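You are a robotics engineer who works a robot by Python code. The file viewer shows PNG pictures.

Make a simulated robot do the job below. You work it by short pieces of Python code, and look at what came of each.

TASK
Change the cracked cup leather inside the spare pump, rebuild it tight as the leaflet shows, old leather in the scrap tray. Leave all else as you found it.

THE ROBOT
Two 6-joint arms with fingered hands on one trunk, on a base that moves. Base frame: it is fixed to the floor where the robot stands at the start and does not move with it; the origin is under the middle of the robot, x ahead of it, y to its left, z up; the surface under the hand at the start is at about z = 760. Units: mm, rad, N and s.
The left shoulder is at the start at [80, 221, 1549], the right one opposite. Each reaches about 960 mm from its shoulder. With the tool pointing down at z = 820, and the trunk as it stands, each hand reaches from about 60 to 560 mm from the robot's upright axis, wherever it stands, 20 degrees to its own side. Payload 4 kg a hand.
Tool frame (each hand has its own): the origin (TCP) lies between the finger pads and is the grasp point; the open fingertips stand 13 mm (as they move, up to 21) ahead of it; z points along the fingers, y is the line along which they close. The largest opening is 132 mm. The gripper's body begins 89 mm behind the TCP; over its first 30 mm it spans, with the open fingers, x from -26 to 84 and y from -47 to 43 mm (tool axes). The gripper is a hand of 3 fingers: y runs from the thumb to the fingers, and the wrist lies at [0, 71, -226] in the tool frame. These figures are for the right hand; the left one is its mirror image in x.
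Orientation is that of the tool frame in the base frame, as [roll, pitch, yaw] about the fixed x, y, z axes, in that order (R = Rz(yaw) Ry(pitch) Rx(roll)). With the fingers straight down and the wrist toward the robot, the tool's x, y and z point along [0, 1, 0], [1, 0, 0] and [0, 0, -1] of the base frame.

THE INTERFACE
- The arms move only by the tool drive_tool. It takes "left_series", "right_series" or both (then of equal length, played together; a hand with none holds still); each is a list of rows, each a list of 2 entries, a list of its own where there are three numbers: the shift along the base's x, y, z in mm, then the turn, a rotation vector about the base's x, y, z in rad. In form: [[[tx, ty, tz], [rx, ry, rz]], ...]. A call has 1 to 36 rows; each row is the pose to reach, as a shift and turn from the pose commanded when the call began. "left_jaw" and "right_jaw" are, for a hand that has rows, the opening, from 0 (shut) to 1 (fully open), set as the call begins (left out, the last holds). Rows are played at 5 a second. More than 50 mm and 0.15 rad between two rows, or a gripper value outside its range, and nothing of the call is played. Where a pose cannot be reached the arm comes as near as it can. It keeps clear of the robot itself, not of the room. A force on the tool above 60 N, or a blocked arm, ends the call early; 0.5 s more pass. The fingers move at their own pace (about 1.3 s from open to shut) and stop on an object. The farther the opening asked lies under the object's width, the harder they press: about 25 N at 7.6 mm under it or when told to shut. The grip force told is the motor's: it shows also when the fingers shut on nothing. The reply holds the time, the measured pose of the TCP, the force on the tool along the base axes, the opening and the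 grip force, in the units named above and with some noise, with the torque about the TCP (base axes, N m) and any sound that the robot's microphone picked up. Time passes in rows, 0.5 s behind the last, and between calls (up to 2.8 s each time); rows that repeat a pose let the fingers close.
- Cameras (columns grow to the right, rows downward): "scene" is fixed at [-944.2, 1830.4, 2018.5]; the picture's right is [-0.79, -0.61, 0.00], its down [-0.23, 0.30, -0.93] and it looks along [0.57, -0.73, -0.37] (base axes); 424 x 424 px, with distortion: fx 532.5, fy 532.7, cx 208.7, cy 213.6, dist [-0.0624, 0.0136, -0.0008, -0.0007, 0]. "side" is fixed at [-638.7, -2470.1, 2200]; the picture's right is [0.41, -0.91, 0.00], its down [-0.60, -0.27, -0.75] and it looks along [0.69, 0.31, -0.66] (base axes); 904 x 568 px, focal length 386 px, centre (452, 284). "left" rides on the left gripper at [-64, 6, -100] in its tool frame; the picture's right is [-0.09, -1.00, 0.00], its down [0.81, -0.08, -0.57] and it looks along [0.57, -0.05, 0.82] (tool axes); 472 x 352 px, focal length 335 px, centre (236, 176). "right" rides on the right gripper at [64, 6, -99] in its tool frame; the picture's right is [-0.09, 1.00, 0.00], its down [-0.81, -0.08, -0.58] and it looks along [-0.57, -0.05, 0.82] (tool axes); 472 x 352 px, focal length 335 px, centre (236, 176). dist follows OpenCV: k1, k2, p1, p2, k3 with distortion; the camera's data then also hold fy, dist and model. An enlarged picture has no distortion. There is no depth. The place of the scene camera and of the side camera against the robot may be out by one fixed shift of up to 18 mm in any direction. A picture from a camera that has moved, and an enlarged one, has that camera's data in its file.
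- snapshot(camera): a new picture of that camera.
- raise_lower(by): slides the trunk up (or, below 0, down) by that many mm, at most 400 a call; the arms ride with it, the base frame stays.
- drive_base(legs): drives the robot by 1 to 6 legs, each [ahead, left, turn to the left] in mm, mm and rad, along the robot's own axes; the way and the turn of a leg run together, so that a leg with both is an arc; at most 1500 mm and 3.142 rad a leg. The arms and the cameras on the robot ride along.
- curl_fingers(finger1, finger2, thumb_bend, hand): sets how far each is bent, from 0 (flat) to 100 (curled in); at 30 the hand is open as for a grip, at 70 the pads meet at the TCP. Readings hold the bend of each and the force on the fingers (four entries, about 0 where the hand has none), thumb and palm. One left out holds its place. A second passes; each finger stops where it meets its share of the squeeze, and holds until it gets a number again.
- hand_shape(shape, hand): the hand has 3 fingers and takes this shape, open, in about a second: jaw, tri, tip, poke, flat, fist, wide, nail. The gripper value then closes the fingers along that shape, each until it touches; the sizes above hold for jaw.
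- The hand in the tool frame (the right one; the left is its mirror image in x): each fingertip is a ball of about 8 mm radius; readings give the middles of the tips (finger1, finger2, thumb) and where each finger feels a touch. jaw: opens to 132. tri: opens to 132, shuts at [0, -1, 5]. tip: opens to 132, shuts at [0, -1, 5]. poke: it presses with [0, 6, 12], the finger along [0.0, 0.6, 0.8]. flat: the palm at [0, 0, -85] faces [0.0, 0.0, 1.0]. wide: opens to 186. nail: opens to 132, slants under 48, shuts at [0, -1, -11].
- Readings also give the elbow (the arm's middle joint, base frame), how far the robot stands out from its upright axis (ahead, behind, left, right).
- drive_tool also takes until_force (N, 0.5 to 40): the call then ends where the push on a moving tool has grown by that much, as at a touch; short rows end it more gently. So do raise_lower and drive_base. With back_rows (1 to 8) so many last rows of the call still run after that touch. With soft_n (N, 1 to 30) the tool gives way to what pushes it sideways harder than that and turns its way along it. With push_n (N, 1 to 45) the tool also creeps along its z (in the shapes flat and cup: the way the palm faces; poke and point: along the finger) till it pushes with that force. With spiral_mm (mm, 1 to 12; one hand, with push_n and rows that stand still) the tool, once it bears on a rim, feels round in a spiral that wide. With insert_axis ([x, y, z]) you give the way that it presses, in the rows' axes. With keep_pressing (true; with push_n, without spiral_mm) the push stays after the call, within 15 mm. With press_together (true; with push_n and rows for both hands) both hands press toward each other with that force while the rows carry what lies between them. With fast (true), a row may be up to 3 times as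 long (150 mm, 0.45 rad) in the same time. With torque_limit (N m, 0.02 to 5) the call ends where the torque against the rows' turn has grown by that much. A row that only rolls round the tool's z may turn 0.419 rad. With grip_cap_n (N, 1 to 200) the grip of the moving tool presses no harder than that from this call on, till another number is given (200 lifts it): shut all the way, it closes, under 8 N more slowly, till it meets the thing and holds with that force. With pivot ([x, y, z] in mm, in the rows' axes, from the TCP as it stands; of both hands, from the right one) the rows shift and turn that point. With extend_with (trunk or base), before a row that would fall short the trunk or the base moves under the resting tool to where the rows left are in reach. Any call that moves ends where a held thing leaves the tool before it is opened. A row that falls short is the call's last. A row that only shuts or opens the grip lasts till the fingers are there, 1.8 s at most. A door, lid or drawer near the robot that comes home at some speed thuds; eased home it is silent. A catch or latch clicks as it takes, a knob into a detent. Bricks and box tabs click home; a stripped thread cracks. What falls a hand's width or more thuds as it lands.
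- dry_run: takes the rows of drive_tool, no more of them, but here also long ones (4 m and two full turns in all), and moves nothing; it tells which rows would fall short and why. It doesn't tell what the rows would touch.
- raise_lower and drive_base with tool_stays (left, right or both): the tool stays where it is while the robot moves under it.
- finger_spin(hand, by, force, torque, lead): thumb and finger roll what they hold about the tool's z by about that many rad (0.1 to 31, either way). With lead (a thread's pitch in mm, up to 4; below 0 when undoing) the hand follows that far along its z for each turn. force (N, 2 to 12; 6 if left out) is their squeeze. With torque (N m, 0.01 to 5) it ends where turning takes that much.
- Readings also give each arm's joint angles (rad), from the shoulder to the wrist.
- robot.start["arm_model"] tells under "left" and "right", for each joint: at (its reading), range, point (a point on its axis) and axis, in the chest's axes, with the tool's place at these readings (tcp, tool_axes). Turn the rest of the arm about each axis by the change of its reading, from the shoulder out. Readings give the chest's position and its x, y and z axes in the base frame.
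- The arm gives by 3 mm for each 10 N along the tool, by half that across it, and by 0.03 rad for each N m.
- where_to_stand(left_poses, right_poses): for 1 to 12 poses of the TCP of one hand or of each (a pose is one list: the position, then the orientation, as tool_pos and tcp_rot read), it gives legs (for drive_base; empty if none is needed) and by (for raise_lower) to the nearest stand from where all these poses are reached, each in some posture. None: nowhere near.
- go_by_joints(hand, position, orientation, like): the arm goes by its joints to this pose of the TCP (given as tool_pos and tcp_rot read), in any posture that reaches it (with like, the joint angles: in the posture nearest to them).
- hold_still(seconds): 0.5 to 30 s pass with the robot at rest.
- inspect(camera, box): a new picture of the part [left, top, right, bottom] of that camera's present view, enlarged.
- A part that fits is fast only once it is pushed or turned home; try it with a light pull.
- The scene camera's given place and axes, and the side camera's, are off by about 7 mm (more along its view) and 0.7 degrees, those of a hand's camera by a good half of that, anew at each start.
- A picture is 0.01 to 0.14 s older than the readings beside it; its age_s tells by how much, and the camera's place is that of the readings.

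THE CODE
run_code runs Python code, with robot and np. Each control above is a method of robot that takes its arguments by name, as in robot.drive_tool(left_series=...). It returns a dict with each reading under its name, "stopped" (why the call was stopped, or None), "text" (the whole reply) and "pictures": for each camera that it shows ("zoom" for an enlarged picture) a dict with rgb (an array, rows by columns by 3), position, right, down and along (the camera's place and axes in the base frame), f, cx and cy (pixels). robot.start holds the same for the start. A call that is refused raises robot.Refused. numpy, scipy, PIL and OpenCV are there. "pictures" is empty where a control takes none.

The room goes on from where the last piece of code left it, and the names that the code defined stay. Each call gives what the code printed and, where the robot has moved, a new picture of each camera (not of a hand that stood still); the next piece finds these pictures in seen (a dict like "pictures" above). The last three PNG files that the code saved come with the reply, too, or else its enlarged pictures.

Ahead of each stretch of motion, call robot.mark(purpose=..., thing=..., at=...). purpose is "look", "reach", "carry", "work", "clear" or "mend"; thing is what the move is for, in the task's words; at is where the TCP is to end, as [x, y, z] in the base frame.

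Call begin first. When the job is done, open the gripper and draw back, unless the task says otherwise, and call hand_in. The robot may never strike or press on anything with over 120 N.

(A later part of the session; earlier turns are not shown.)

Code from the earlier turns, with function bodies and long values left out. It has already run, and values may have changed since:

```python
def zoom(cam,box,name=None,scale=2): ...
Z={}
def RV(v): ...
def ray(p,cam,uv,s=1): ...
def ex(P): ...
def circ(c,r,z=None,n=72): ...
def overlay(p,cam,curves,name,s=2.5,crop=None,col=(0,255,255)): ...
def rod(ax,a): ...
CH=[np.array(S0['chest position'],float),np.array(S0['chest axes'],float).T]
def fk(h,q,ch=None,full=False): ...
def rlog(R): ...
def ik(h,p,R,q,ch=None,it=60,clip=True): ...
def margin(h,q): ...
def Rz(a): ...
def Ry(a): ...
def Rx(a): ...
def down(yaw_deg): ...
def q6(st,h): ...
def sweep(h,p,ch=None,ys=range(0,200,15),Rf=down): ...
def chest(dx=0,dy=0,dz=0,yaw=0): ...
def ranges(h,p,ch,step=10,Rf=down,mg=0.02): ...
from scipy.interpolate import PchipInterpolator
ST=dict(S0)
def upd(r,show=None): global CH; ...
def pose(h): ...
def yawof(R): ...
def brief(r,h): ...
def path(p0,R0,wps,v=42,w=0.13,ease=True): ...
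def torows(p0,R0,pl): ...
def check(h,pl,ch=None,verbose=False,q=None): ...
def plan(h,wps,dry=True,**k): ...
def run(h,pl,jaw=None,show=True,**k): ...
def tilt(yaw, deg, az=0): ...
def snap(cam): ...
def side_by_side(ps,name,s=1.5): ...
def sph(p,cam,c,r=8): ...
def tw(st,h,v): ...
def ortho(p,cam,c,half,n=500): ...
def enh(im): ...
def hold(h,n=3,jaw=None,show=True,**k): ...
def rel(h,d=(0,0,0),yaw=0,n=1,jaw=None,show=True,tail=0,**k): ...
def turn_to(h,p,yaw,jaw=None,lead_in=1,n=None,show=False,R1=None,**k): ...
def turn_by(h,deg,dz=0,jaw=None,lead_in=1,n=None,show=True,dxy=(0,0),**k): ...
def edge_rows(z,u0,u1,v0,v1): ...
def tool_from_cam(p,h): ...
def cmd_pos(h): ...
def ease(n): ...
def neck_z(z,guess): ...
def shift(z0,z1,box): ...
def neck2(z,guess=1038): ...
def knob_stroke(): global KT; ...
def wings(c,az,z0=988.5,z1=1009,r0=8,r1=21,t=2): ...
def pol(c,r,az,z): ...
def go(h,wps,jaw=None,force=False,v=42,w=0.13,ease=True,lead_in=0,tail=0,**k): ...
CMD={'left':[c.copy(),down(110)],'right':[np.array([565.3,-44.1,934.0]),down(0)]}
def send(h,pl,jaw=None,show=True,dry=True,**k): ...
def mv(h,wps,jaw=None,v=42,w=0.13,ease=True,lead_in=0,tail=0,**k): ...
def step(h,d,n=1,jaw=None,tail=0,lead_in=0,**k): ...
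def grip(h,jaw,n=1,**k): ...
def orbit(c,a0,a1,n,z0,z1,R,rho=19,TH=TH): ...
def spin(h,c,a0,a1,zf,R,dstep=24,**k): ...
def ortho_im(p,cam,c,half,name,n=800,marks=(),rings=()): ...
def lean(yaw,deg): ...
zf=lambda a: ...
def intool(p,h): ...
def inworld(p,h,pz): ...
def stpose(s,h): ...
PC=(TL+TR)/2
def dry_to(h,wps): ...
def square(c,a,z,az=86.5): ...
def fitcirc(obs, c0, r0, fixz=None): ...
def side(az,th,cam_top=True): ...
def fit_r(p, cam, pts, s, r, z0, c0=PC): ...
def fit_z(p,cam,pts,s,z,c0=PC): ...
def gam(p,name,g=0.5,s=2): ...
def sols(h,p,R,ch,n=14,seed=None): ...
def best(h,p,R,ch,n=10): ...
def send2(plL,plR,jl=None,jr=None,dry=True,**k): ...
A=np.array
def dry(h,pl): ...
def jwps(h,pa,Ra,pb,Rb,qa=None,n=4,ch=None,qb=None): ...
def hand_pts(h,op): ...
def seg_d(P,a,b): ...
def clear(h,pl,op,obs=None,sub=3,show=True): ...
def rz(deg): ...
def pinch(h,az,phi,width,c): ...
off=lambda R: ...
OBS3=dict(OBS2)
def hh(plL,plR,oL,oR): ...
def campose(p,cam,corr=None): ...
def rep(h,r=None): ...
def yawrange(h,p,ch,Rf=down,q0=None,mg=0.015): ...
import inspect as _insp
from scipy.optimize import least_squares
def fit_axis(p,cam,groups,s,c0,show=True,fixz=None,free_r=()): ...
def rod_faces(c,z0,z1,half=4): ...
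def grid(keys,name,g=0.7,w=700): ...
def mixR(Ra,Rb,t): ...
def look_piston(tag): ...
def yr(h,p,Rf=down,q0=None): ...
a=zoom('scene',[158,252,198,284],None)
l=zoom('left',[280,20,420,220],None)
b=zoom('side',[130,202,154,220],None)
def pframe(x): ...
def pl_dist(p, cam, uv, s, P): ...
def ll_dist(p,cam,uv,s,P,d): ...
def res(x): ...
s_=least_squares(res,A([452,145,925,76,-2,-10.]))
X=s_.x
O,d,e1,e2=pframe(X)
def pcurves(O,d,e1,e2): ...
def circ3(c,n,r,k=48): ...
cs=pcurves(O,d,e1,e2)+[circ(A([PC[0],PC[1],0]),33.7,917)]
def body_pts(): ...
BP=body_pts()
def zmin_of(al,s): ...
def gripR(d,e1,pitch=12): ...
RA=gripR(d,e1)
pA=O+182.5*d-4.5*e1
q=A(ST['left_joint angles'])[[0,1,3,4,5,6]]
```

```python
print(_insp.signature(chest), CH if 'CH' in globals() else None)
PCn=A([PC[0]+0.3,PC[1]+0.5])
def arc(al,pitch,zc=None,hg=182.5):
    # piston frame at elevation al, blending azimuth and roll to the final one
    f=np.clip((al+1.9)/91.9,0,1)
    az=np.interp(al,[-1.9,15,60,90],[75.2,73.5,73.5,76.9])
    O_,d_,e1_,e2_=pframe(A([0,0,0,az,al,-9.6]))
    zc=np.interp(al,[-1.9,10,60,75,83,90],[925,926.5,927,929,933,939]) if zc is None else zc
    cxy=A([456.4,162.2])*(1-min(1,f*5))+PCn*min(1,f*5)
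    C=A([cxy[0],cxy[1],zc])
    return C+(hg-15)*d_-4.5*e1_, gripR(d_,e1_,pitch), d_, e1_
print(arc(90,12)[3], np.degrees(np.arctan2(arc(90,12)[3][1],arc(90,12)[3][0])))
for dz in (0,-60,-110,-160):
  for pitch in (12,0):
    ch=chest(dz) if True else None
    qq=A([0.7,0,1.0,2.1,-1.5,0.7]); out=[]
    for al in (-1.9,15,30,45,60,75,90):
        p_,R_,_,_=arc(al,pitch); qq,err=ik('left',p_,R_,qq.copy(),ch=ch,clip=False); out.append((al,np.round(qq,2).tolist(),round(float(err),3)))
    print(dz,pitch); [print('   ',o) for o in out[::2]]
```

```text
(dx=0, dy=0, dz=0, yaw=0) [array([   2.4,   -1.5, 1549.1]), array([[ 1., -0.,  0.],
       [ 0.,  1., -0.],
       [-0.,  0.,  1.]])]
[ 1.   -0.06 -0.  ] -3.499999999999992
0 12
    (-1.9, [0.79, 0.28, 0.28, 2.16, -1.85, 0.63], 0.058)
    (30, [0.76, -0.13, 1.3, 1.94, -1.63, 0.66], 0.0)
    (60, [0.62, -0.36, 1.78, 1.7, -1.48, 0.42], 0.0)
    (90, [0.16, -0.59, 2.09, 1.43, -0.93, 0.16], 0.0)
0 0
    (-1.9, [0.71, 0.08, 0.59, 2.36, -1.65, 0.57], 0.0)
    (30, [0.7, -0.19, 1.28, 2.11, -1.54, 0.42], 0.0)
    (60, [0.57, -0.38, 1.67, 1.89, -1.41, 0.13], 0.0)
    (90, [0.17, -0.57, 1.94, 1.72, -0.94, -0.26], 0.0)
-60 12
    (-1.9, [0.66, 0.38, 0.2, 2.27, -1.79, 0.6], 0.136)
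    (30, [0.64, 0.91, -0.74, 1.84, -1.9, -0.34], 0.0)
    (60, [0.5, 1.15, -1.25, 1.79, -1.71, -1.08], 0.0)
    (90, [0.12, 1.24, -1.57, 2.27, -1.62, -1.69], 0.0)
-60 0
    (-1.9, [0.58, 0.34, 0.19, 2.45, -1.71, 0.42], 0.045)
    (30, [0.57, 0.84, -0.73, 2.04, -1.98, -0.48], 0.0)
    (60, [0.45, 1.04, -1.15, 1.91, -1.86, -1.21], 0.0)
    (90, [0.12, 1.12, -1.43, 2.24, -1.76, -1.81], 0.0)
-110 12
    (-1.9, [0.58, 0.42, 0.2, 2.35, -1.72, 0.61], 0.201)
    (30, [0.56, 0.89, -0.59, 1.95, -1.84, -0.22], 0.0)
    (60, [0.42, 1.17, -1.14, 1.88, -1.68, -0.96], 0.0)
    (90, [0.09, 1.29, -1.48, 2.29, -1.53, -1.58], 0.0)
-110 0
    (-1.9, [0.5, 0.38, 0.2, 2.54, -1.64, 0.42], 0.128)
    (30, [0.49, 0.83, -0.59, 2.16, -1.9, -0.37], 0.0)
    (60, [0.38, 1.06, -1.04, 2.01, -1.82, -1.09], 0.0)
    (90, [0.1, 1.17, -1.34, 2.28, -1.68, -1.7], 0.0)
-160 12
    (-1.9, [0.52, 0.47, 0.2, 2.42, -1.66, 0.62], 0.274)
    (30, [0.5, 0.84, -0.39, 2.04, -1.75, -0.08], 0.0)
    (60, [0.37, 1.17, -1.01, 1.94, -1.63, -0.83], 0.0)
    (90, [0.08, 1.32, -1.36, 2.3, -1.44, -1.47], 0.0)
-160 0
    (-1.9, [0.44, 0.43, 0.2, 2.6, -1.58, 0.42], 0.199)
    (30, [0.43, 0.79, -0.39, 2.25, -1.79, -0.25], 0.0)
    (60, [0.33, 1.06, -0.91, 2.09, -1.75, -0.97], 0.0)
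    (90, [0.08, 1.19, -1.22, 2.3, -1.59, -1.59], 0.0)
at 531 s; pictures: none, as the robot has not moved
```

```python
CMD['left'][0]=cmd_pos('left'); print(CMD['left'], CMD['right'])
pitch=2
pA,RA,_,_=arc(-1.9,pitch); pPre=pA-38*e1
OBS5={'TL':OBS3['TL'],'TR':OBS3['TR'],'barrel':OBS3['barrel'],'rod':(list(O+40*d),list(O+228*d),6.5),'knob':([348,430,765],[348,430,775],24)}
R0=CMD['left'][1]; p0=CMD['left'][0]
print(np.degrees(np.linalg.norm(rlog(RA@R0.T))))
wL=[(A([452,355,945]),mixR(R0,RA,0.3)),(A([448,342,935]),mixR(R0,RA,0.7)),(pPre,RA)]
plA=path(p0,R0,wL,v=20,w=0.14); print(len(plA)); qs=check('left',plA)
for (p_,R_),q in list(zip(plA,qs))[::2]: print(np.round(p_),np.round(q,2))
clear('left',plA,44,OBS5)
test=plA[1::2]+[plA[-1],(pA,RA)]+[arc(al,pitch)[:2] for al in (5,15,25,35,45,52,60,68,75,83,90)]
print(len(test)); print(dry('left',test))
rr=robot.dry_run(left_series=torows(CMD['left'][0],CMD['left'][1],test)) if False else None
```

```text
[array([468.71, 366.33, 942.79]), array([[-0.75, -0.66,  0.06],
       [-0.66,  0.75,  0.01],
       [-0.06, -0.03, -1.  ]])] [array([ 450.12, -289.96,  838.83]), array([[ 0.92, -0.08,  0.38],
       [-0.07, -1.  , -0.03],
       [ 0.38,  0.  , -0.93]])]
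83.63299050756818
13
rows 13 worst margin 0.301 end q [ 0.86  0.01  0.71  2.23 -1.71  0.7 ]
[467. 365. 943.] [ 0.55 -0.01  1.65  0.74 -1.46  1.71]
[456. 359. 945.] [ 0.67 -0.1   1.68  0.97 -1.4   1.59]
[451. 353. 945.] [ 0.79 -0.16  1.63  1.25 -1.36  1.41]
[449. 347. 940.] [ 0.88 -0.18  1.49  1.53 -1.38  1.21]
[448. 341. 934.] [ 0.93 -0.16  1.27  1.81 -1.46  1.02]
[454. 337. 929.] [ 0.9  -0.08  0.95  2.09 -1.6   0.81]
[459. 335. 927.] [ 0.86  0.01  0.71  2.23 -1.71  0.7 ]
{'TL': (91.2, 12), 'TR': (206.7, 12), 'barrel': (109.4, 12), 'rod': (10.1, 0), 'knob': (101.4, 12)} zmin 852.0
19
left hand would fall short: row 17, 18, 19 (row 17: the arm would meet the robot's body; short by 20.0 mm and 0.122 rad; another posture of the arm reaches the last pose; with extend_with the robot looks for a place from which the rows are in reach)
left finge
at 531 s; pictures: scene, side
```

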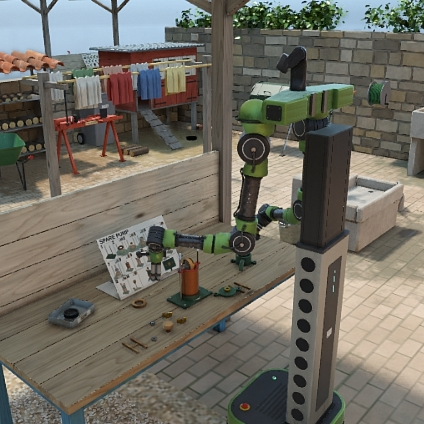

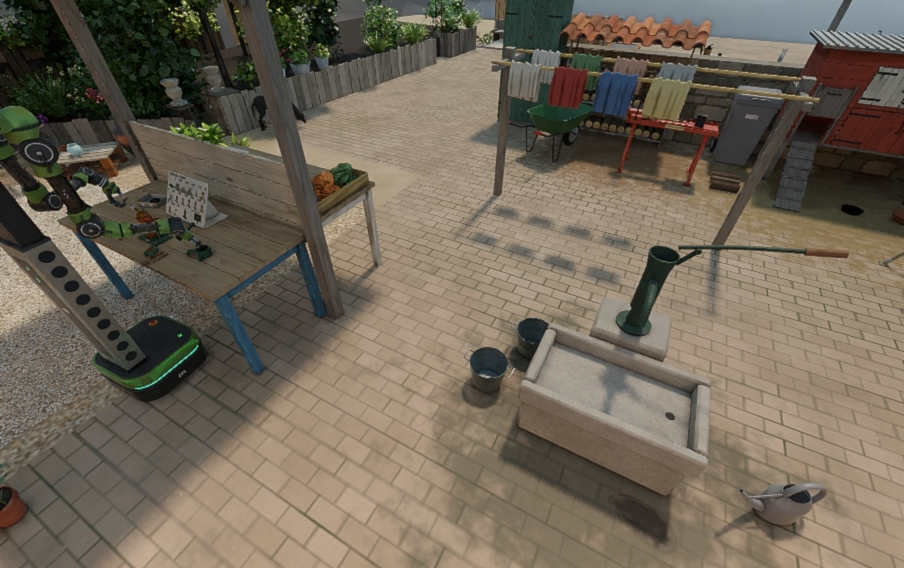

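```python
print(robot.dry_run(left_series=torows(CMD['left'],test))['text'] if False else '')
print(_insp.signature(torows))
def swing(azs,pitch,als,hg=182.5,O0=None):
    fr=np.c_[e1,d,e2]; dprev=d.copy(); out=[]
    fine=np.r_[np.arange(-1.9,90,0.5),90]; tab={}
    Fs=[]
    for al in fine:
        az=np.radians(PchipInterpolator(azs[0],azs[1])(al)); dd=A([np.cos(az)*np.cos(np.radians(al)),np.sin(az)*np.cos(np.radians(al)),np.sin(np.radians(al))])
        w=np.cross(dprev,dd); fr=RV(w)@fr; dprev=dd; Fs.append(fr.copy())
    for al in als:
        fr=Fs[int(np.argmin(abs(fine-al)))]; f=np.clip((al+1.9)/18,0,1)
        zc=np.interp(al,[-1.9,10,60,75,83,90],[925,926,926.5,927,928,930])
        cxy=A([456.4,162.2])*(1-f)+PCn*f; C=A([cxy[0],cxy[1],zc])
        out.append((C+(hg-15)*fr[:,1]-4.5*fr[:,0],gripR(fr[:,1],fr[:,0],pitch)))
    return out
als=[-1.9,5,15,25,35,45,52,60,66,72,78,84,90]
for azend in (55,40,25,10):
  for pitch in (2,6):
    sw=swing(([-1.9,15,45,70,90],[75.2,73,(73+azend)/2+4,azend,azend]),pitch,als)
    t_=dry('left',plA[1::2]+[plA[-1]]+sw)
    zf=sw[-1][1][:,2]
    print(azend,pitch,'end az',np.degrees(np.arctan2(zf[1],zf[0])).round(1),t_[:110].replace('\n',' | '))
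```

```text
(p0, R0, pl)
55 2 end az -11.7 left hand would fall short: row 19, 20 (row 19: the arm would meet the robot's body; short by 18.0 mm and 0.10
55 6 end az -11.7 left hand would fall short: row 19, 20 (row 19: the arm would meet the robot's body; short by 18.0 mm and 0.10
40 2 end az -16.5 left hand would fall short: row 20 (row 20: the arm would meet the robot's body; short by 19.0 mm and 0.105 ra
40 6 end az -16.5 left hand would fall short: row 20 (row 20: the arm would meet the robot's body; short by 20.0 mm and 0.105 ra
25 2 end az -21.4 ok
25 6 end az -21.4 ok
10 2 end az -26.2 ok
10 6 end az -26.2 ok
at 531 s; pictures: scene, side
```

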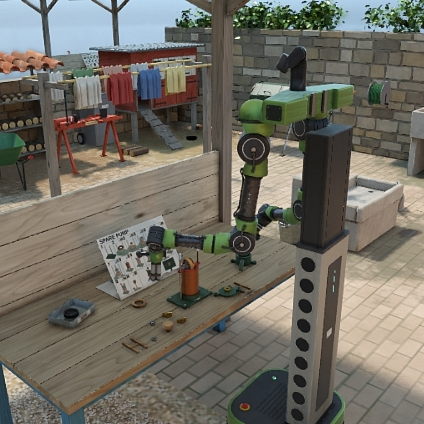

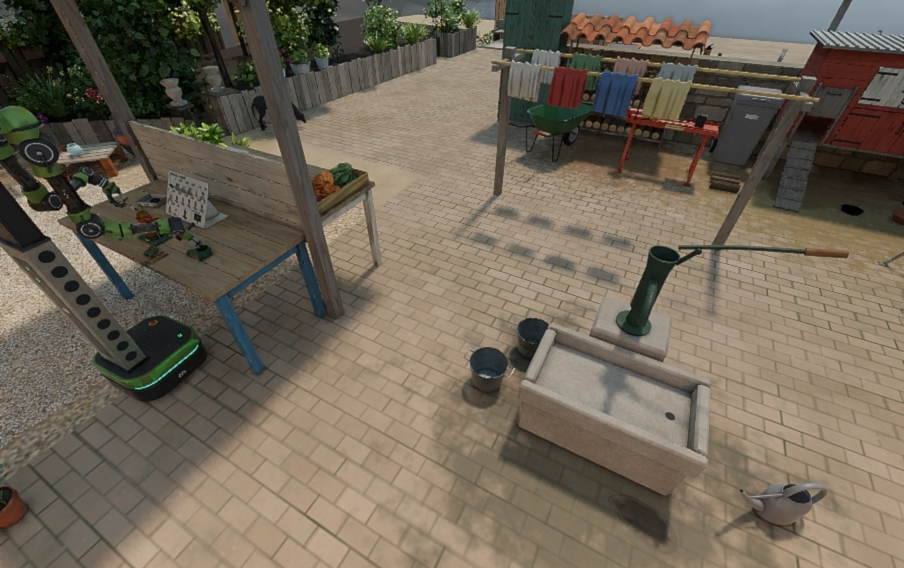

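```python
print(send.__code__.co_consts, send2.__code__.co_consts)
pitch=4
AZS=([-1.9,15,45,70,90],[75.2,73,51,22,22])
sw=swing(AZS,pitch,als)
pA,RA=sw[0]; pPre=pA-36*e1
wL=[(A([452,355,945]),mixR(R0,RA,0.3)),(A([449,342,935]),mixR(R0,RA,0.7)),(pPre,RA)]
plA=path(p0,R0,wL,v=20,w=0.14)
Ru2=side(-3.5,90-pitch)
fin=[(A([451.5,160.5,1085]),side(-14,90-pitch)),(A([451.3,160.5,1050]),side(-6,90-pitch)),(A([451.3,160.5,1020]),Ru2),(A([451.3,160.5,998]),Ru2)]
print(robot.dry_run(left_series=torows(p0,R0,plA[1::2]+[plA[-1]]+sw+fin))['text'])
check('left',plA+sw+fin)
clear('left',plA,44,OBS5); clear('left',sw+fin,10,{k:OBS3[k] for k in ('TL','TR','barrel')})
for p_,R_ in sw: print(np.round(p_,1))
```

```text
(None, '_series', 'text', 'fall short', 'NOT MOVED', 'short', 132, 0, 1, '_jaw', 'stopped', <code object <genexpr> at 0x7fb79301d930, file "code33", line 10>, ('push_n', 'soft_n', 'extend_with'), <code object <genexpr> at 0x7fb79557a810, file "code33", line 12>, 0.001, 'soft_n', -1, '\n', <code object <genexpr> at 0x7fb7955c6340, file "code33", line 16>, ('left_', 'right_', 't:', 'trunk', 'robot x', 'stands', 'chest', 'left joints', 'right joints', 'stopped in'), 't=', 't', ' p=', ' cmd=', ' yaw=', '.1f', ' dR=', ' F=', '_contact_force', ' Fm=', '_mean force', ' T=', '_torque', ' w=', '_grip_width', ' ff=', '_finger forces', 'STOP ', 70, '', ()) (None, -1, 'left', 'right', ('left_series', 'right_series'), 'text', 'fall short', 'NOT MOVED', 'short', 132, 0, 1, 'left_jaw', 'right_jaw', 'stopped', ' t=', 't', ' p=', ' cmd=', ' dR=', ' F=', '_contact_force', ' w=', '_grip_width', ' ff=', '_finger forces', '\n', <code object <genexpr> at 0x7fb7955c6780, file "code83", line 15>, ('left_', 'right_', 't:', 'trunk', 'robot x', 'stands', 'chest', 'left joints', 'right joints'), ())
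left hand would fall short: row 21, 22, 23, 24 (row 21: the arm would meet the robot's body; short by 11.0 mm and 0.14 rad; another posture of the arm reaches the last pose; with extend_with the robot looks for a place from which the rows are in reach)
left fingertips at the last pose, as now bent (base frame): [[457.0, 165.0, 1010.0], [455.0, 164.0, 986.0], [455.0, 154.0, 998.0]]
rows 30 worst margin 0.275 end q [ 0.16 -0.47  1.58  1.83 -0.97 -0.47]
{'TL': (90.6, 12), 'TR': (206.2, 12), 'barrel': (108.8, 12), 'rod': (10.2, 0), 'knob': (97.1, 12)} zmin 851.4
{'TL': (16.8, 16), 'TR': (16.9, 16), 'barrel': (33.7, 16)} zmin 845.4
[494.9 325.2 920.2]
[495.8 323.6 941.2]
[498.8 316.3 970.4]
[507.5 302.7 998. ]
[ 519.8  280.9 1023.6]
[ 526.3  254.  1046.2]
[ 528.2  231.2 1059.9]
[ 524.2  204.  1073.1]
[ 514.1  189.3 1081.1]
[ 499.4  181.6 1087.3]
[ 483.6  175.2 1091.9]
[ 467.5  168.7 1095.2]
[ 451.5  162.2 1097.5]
at 531 s; pictures: scene, side
```

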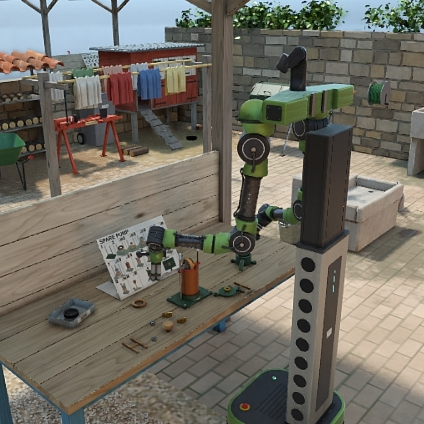

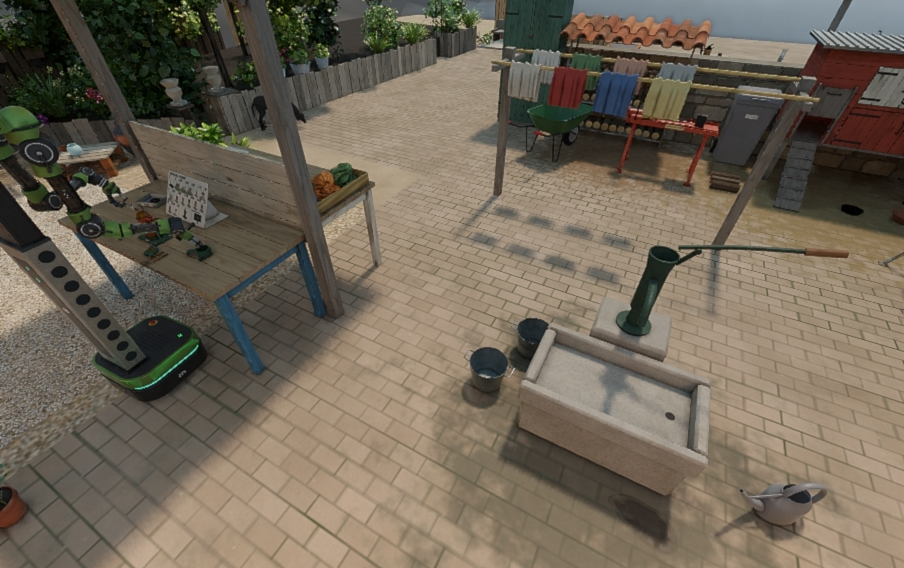

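```python
def swing(azs,pitch,als,hg=182.5,spin=((50,86),(0,19)),fr0=None,c0=A([456.4,162.2,925.0]),dz=0):
    fr=np.c_[e1,d,e2] if fr0 is None else fr0.copy(); dprev=fr[:,1].copy(); out=[]
    fine=np.r_[np.arange(-1.9,90,0.25),90]; Fs=[]; f_=PchipInterpolator(azs[0],azs[1])
    for al in fine:
        az=np.radians(f_(al)); dd=A([np.cos(az)*np.cos(np.radians(al)),np.sin(az)*np.cos(np.radians(al)),np.sin(np.radians(al))])
        w=np.cross(dprev,dd); fr=RV(w)@fr; dprev=dd
        Fs.append(RV(dd*np.radians(np.interp(al,spin[0],spin[1])))@fr)
    for al in als:
        fr=Fs[int(np.argmin(abs(fine-al)))]; f=np.clip((al+1.9)/18,0,1)
        zc=np.interp(al,[-1.9,10,60,75,83,90],[c0[2],926,926.5+dz,927+dz,928+dz,930+dz])
        cxy=c0[:2]*(1-f)+PCn*f; C=A([cxy[0],cxy[1],zc])
        out.append((C+(hg-15)*fr[:,1]-4.5*fr[:,0],gripR(fr[:,1],fr[:,0],pitch)))
    return out
fin=[(A([451.3,160.5,z]),Ru2) for z in (1085,1050,1020,998)]
als=[-1.9,10,25,35,45,52,58,64,70,75,80,85,90]
for azend in (35,22,10):
  for sp0 in (35,50):
    AZS=([-1.9,15,45,70,90],[75.2,73,(73+azend)/2+4,azend,azend])
    z0=swing(AZS,pitch,[90],spin=((0,1),(0,0)))[0][1][:,2]; need=-3.5-np.degrees(np.arctan2(z0[1],z0[0]))
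    sw=swing(AZS,pitch,als,spin=((sp0,86),(0,need)))
    print(azend,sp0,round(need,1),robot.dry_run(left_series=torows(p0,R0,plA[1::2]+[plA[-1]]+sw+fin))['text'][:130].replace('\n',' | '))
```

```text
35 35 14.6 left hand would fall short: row 17, 18, 19, 20, 21, 22, 23, 24 (row 17: the arm would meet the robot's body; short by 7.0 mm and 0
35 50 14.6 left hand would fall short: row 17, 18, 19, 20, 21, 22, 23, 24 (row 17: the arm would meet the robot's body; short by 3.0 mm and 0
22 35 18.8 every row is in reach | left fingertips at the last pose, as now bent (base frame): [[457.0, 165.0, 1010.0], [455.0, 164.0, 986.0], 
22 50 18.8 left hand would fall short: row 18 (row 18: the arm would meet the robot's body; short by 15.0 mm and 0.105 rad; another posture o
10 35 22.7 every row is in reach | left fingertips at the last pose, as now bent (base frame): [[457.0, 165.0, 1010.0], [455.0, 164.0, 986.0], 
10 50 22.7 every row is in reach | left fingertips at the last pose, as now bent (base frame): [[457.0, 165.0, 1010.0], [455.0, 164.0, 986.0],
at 531 s; pictures: scene, side
```

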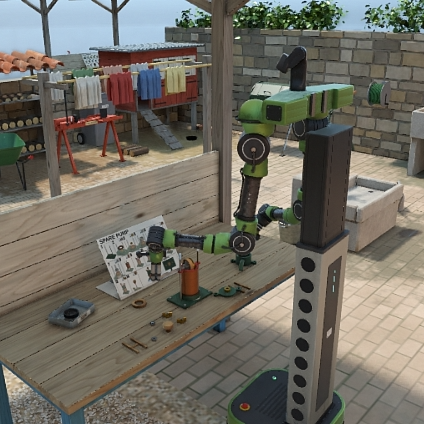

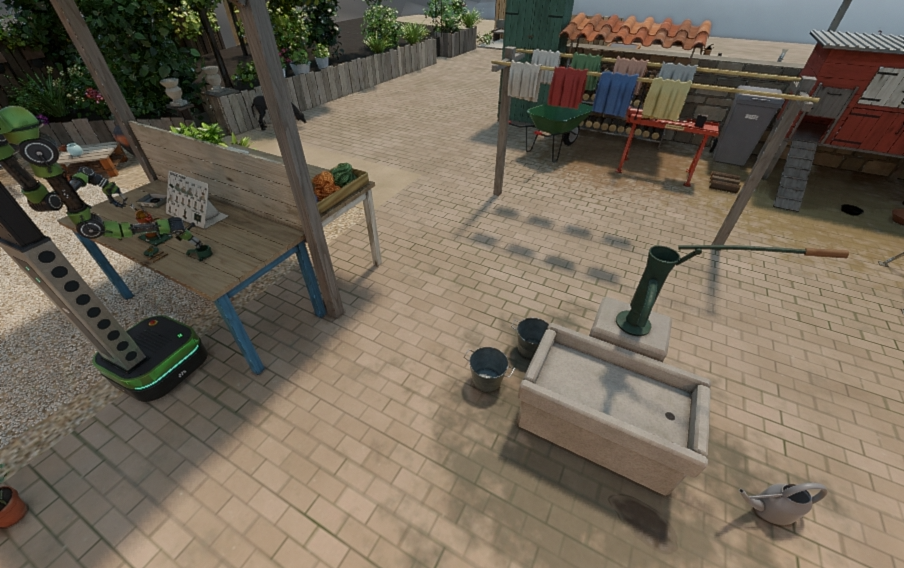

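```python
AZS=([-1.9,15,45,70,90],[75.2,73,45.5,10,10]); SP=((42,86),(0,22.7))
robot.mark(purpose='mend',thing='piston rod',at=[float(x) for x in pA])
r=send('left',plA,jaw=44)
l2=snap('left'); Z['m3l']=l2
overlay(l2,'left',pcurves(O,d,e1,e2),'l.png',s=2.6)
a2=zoom('scene',[158,252,198,284],None); overlay(a2,'scene',pcurves(O,d,e1,e2),'s.png',s=2.2)
```

```text
t=533.8 p=[458.8 334.6 927.6] cmd=[460.62 334.48 926.22] yaw=176.3 dR=[ 0.04 -0.21  0.35] F=[0.1, 0.4, -0.3] Fm=None T=[0.0, 0.02, 0.02] w=43.1 ff=[0.1, 0.1, 0.0, 0.0, 0.0, 0.0]
at 534 s; pictures: scene, left, side, l.png, s.png
```

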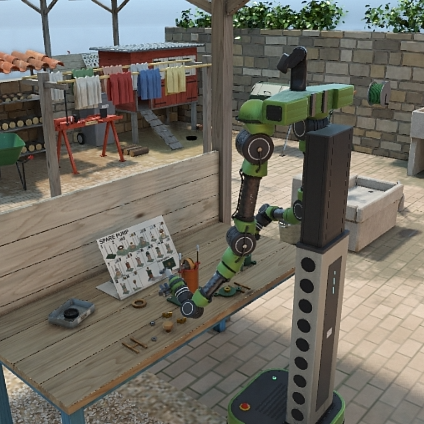

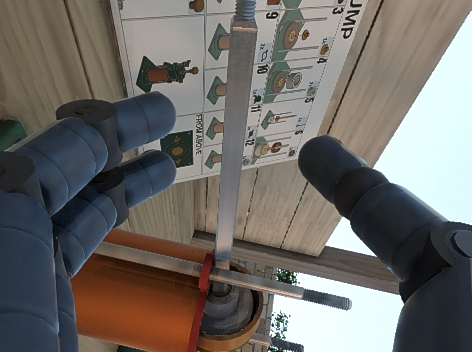

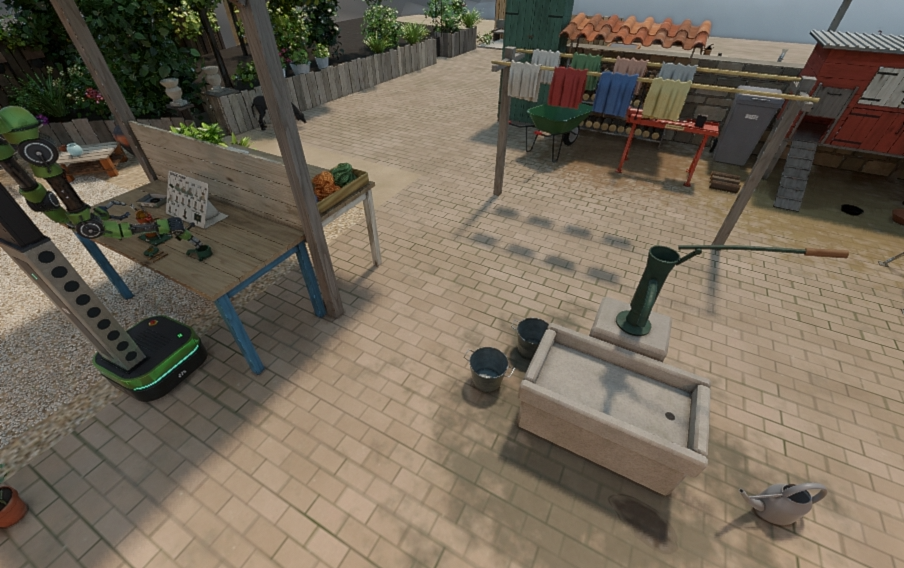

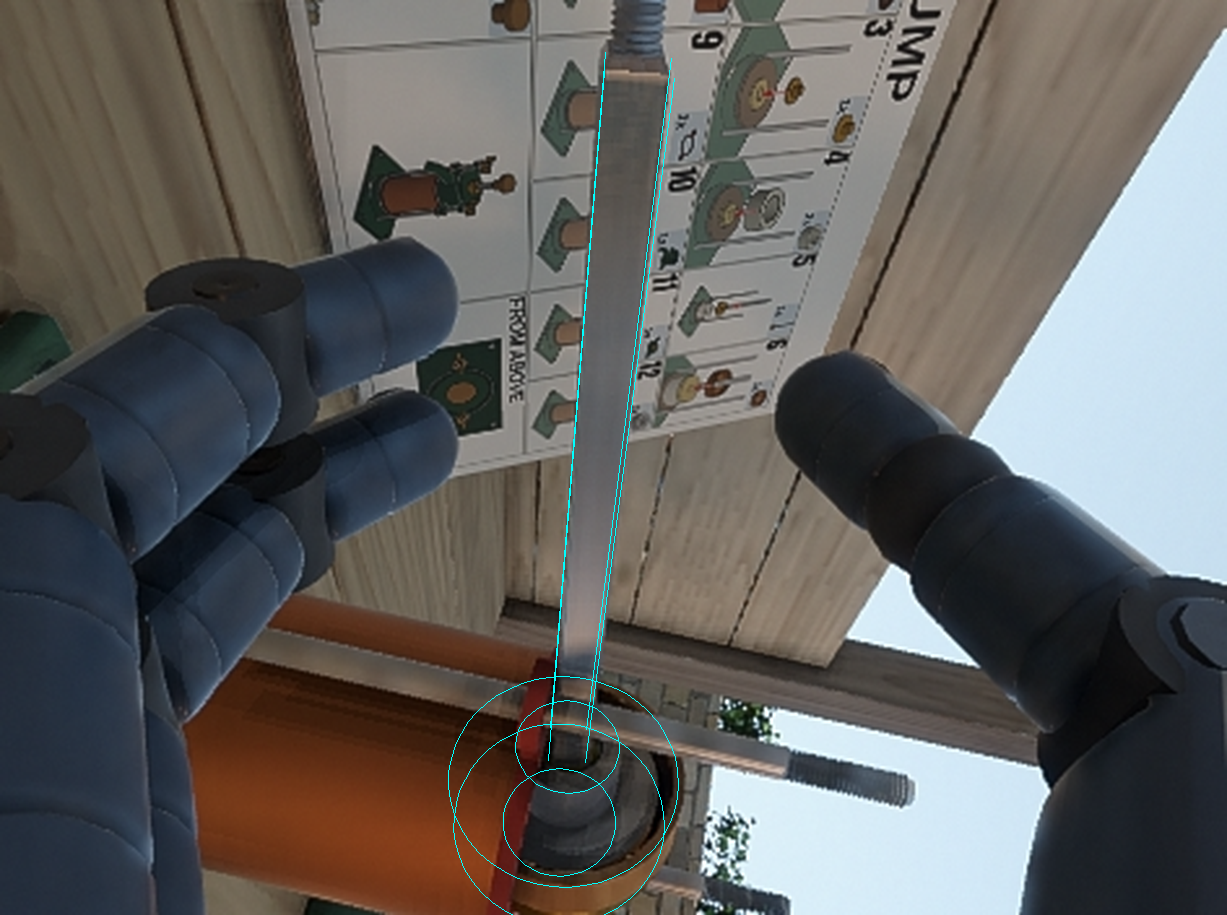

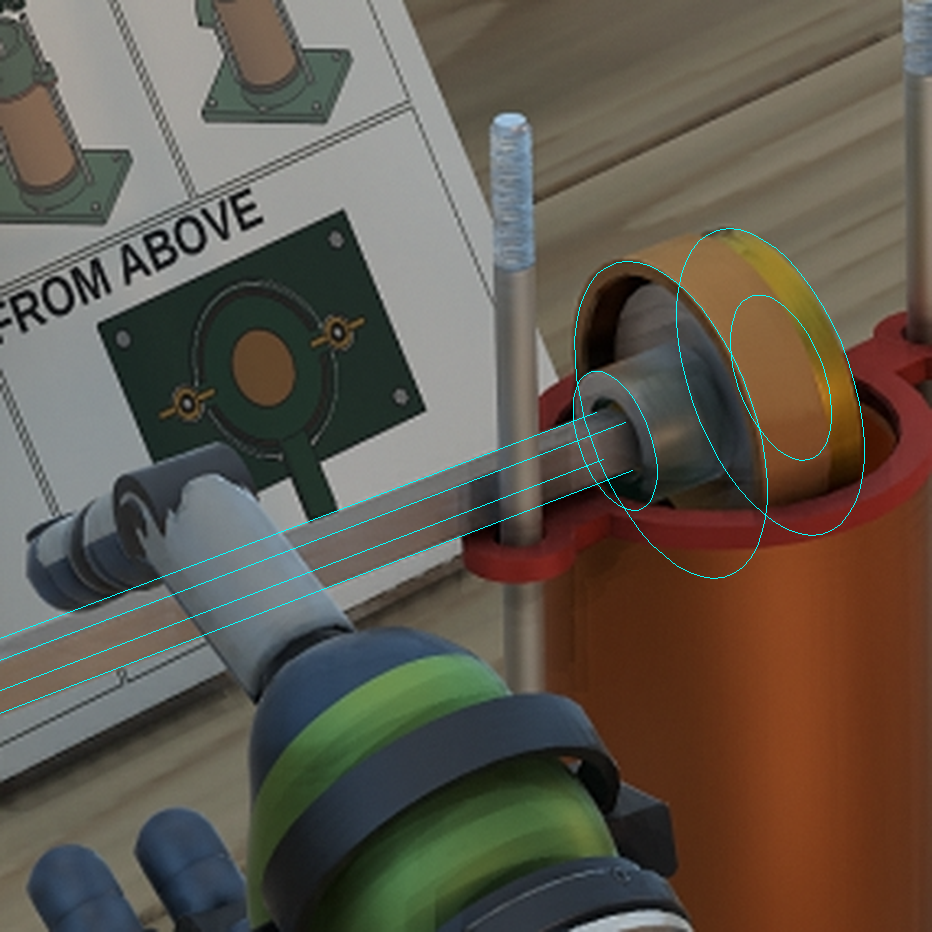

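```python
r=mv('left',[(pA+A([0.9,0,-0.6]),RA)],v=12,tail=1)
l2=snap('left'); Z['m4l']=l2
overlay(l2,'left',pcurves(O,d,e1,e2),'l.png',s=2.6)
print('rod centre in tool',intool(O+182.5*d,'left'))
a2=zoom('scene',[152,262,176,286],None); overlay(a2,'scene',pcurves(O,d,e1,e2),'s.png',s=2.2)
```

```text
t=535.3 p=[495.5 325.6 921.2] cmd=[495.78 325.21 919.6 ] yaw=176.2 dR=[ 0.04 -0.21  0.24] F=[0.3, -0.7, 0.7] Fm=None T=[-0.01, 0.0, 0.03] w=43.1 ff=[0.0, 0.0, 0.1, 0.0, 0.0, 0.1]  
Traceback (most recent call last):
  File "code186", line 5, in <module>
    print('rod centre in tool',intool(O+182.5*d,'left'))
                               ~~~~~~^^^^^^^^^^^^^^^^^^
  File "code52", line 8, in intool
    o,R_=CAMT[h]; q=dict(p); q.update(position=o,right=R_[:,0],down=R_[:,1],along=R_[:,2]); return q
                    ~~~~^^^
TypeError: cannot convert dictionary update sequence element #0 to a sequence
at 535 s; pictures: scene, left, side, l.png
```

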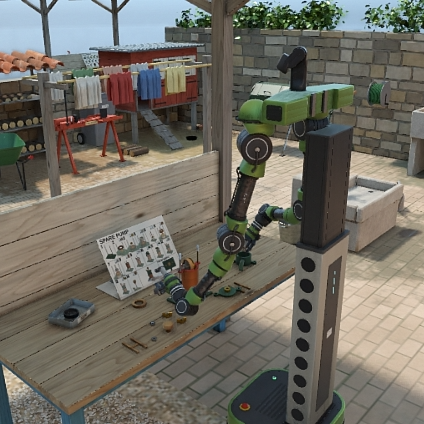

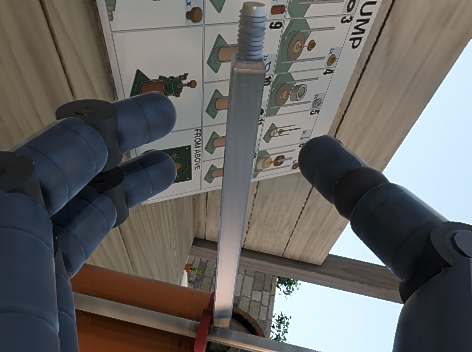

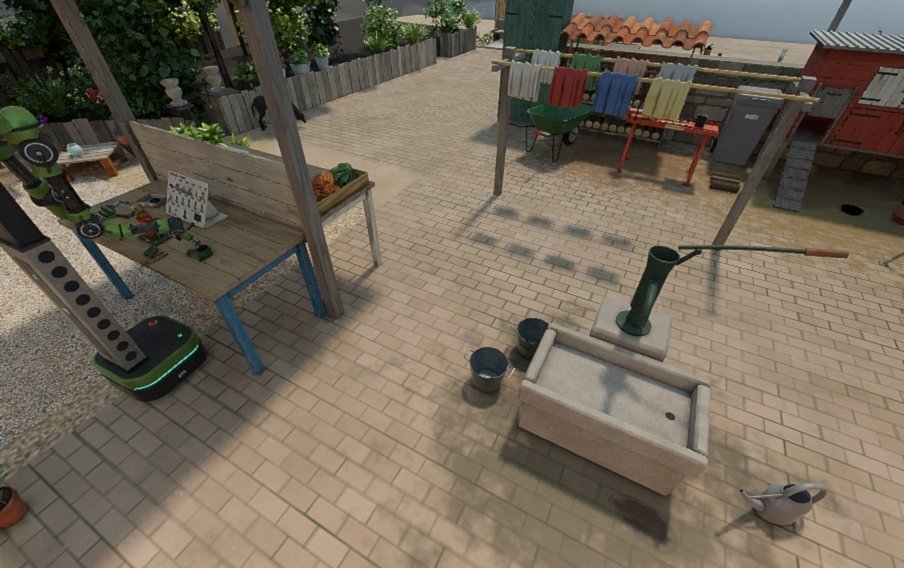

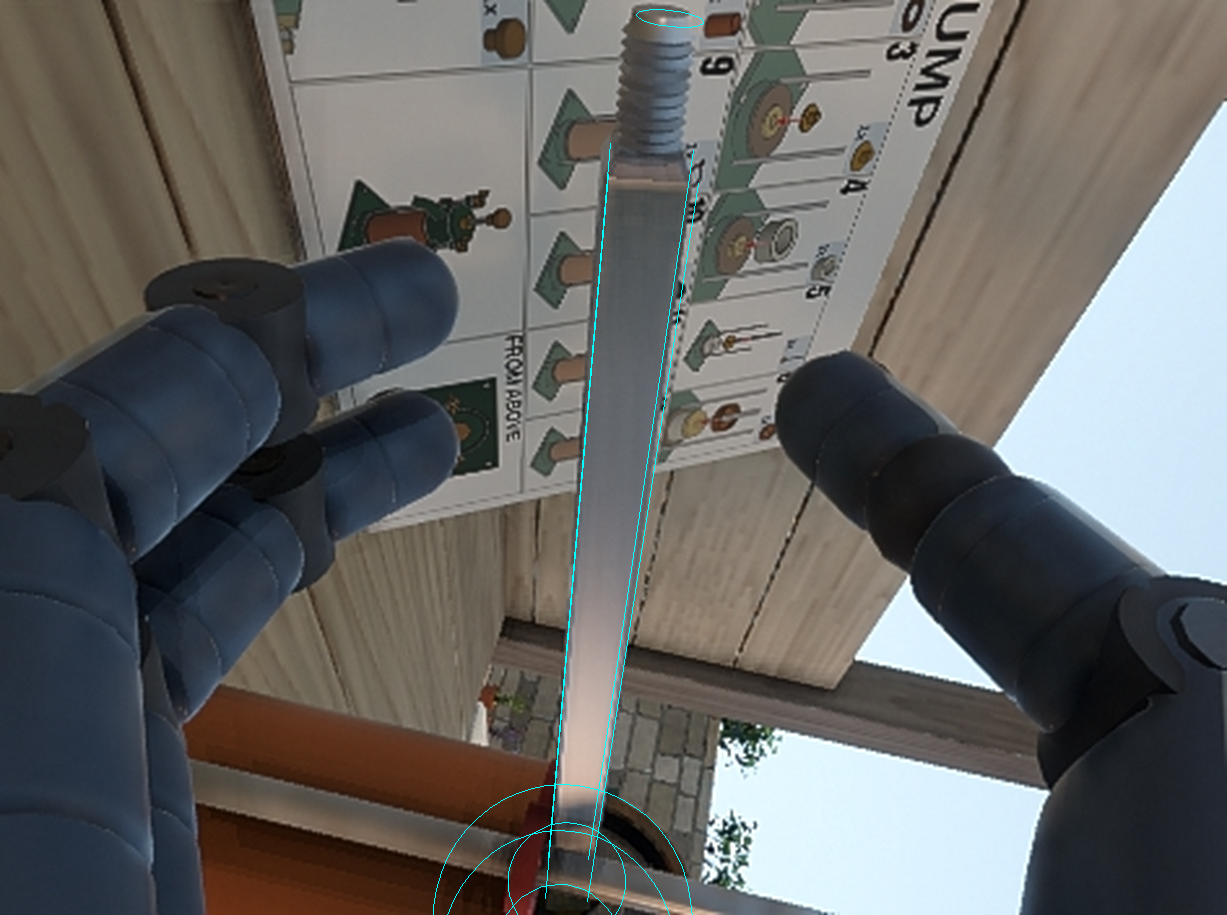

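```python
pc_=CMD['left'][0]+A([0,0,-1.1])
r=send('left',[(pc_,RA)]*3,jaw=0,grip_cap_n=25)
print(r['left_fingertips'],r['left_touch'])
l2=snap('left'); Z['m5l']=l2
overlay(l2,'left',pcurves(O,d,e1,e2),'l.png',s=2.2)
a2=zoom('scene',[158,252,198,284],None); overlay(a2,'scene',pcurves(O,d,e1,e2),'s.png',s=2.2)
```

```text
t=536.4 p=[493.8 324.8 918.4] cmd=[495.78 325.21 918.5 ] yaw=176.2 dR=[ 0.04 -0.21  0.24] F=[0.5, -0.2, 0.1] Fm=[-0.17, -0.24, -0.11] T=[0.0, 0.02, -0.01] w=11.4 ff=[0.0, 0.1, 0.0, 0.0, 0.4, 0.0]  
[[-12.0, 16.4, 5.0], [11.9, 15.6, 5.6], [0.2, -15.1, 4.5]] [None, None, [0.6, -6.0, 4.0]]
at 536 s; pictures: scene, left, side, l.png, s.png
```

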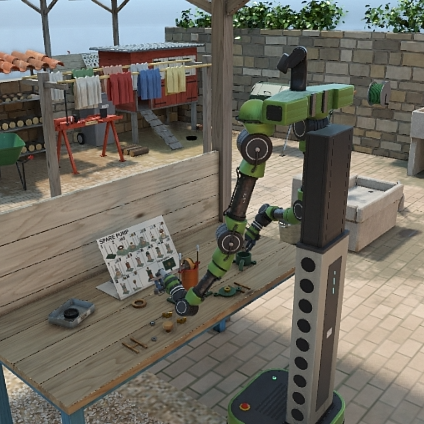

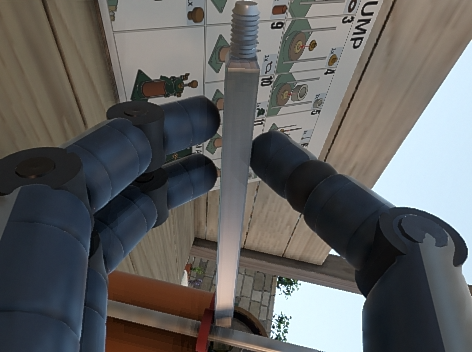

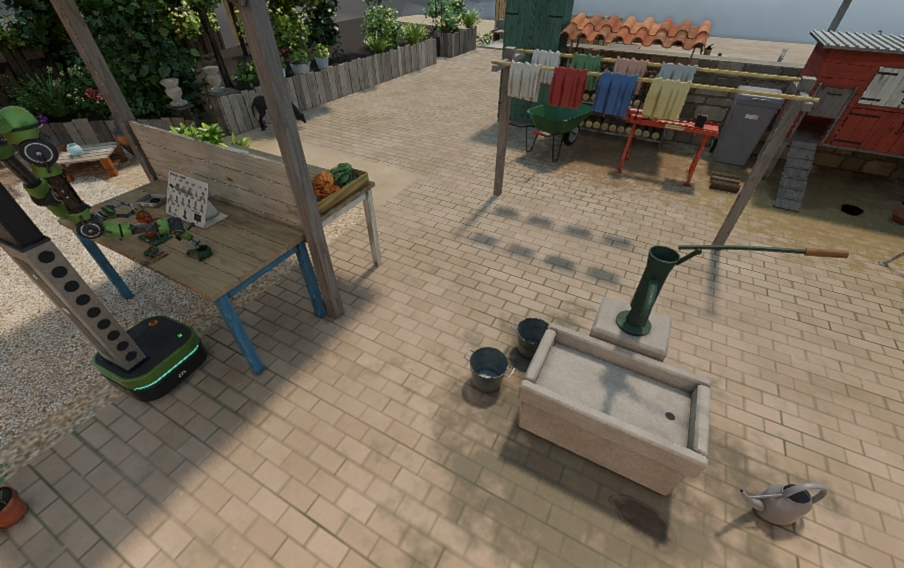

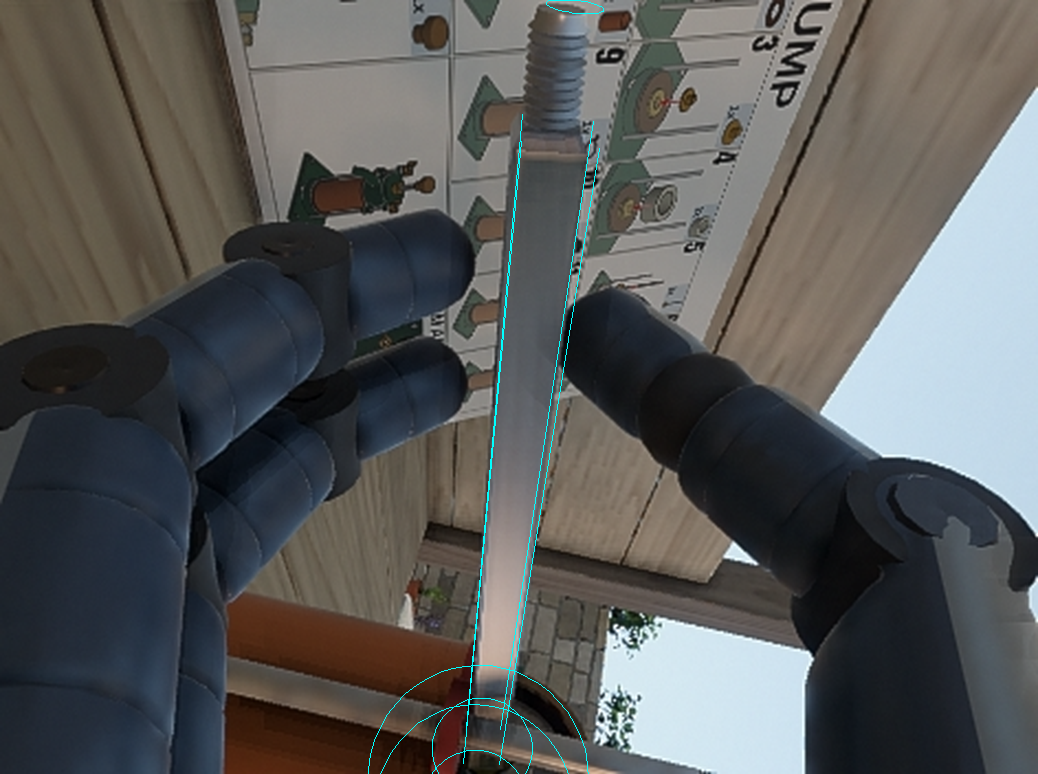

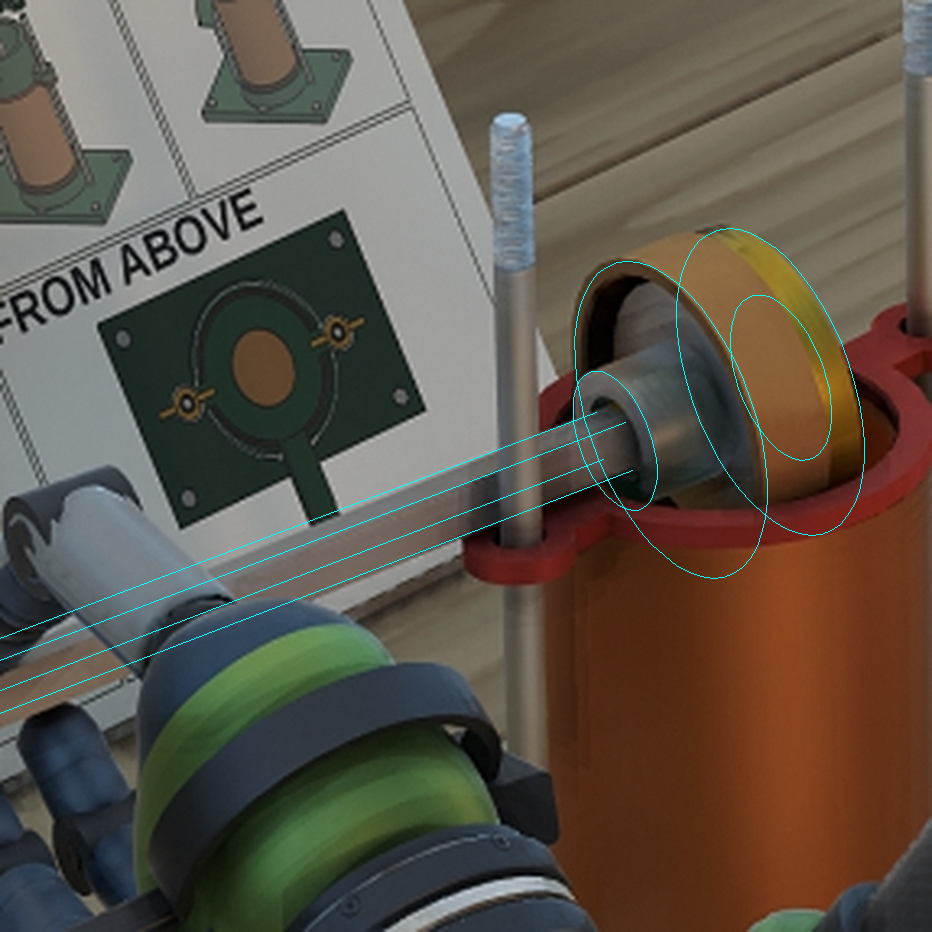

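```python
pc_=CMD['left'][0]+A([0.3,0,1.5])
r=send('left',[(pc_,RA)]*4)
print(r['left_fingertips'],r['left_touch'])
l2=snap('left'); Z['m6l']=l2
overlay(l2,'left',pcurves(O,d,e1,e2),'l.png',s=2.2)
a2=zoom('scene',[170,252,206,284],None); overlay(a2,'scene',pcurves(O,d,e1,e2),'s.png',s=2.2)
```

```text
t=537.4 p=[494.3 326.8 919.6] cmd=[496.08 325.21 920.  ] yaw=176.3 dR=[ 0.02 -0.08  0.23] F=[0.2, -0.5, 0.1] Fm=[0.0, -0.51, 0.62] T=[0.03, -0.01, -0.03] w=6.1 ff=[11.3, 12.1, 0.0, 0.0, 23.8, 0.1]  
[[-11.3, 12.4, 5.7], [11.8, 11.7, 4.8], [0.0, -9.4, 2.3]] [[-12.4, 7.1, 5.0], [11.4, 7.5, 4.8], [0.0, -3.2, 2.5]]
at 537 s; pictures: scene, side, l.png, s.png
```

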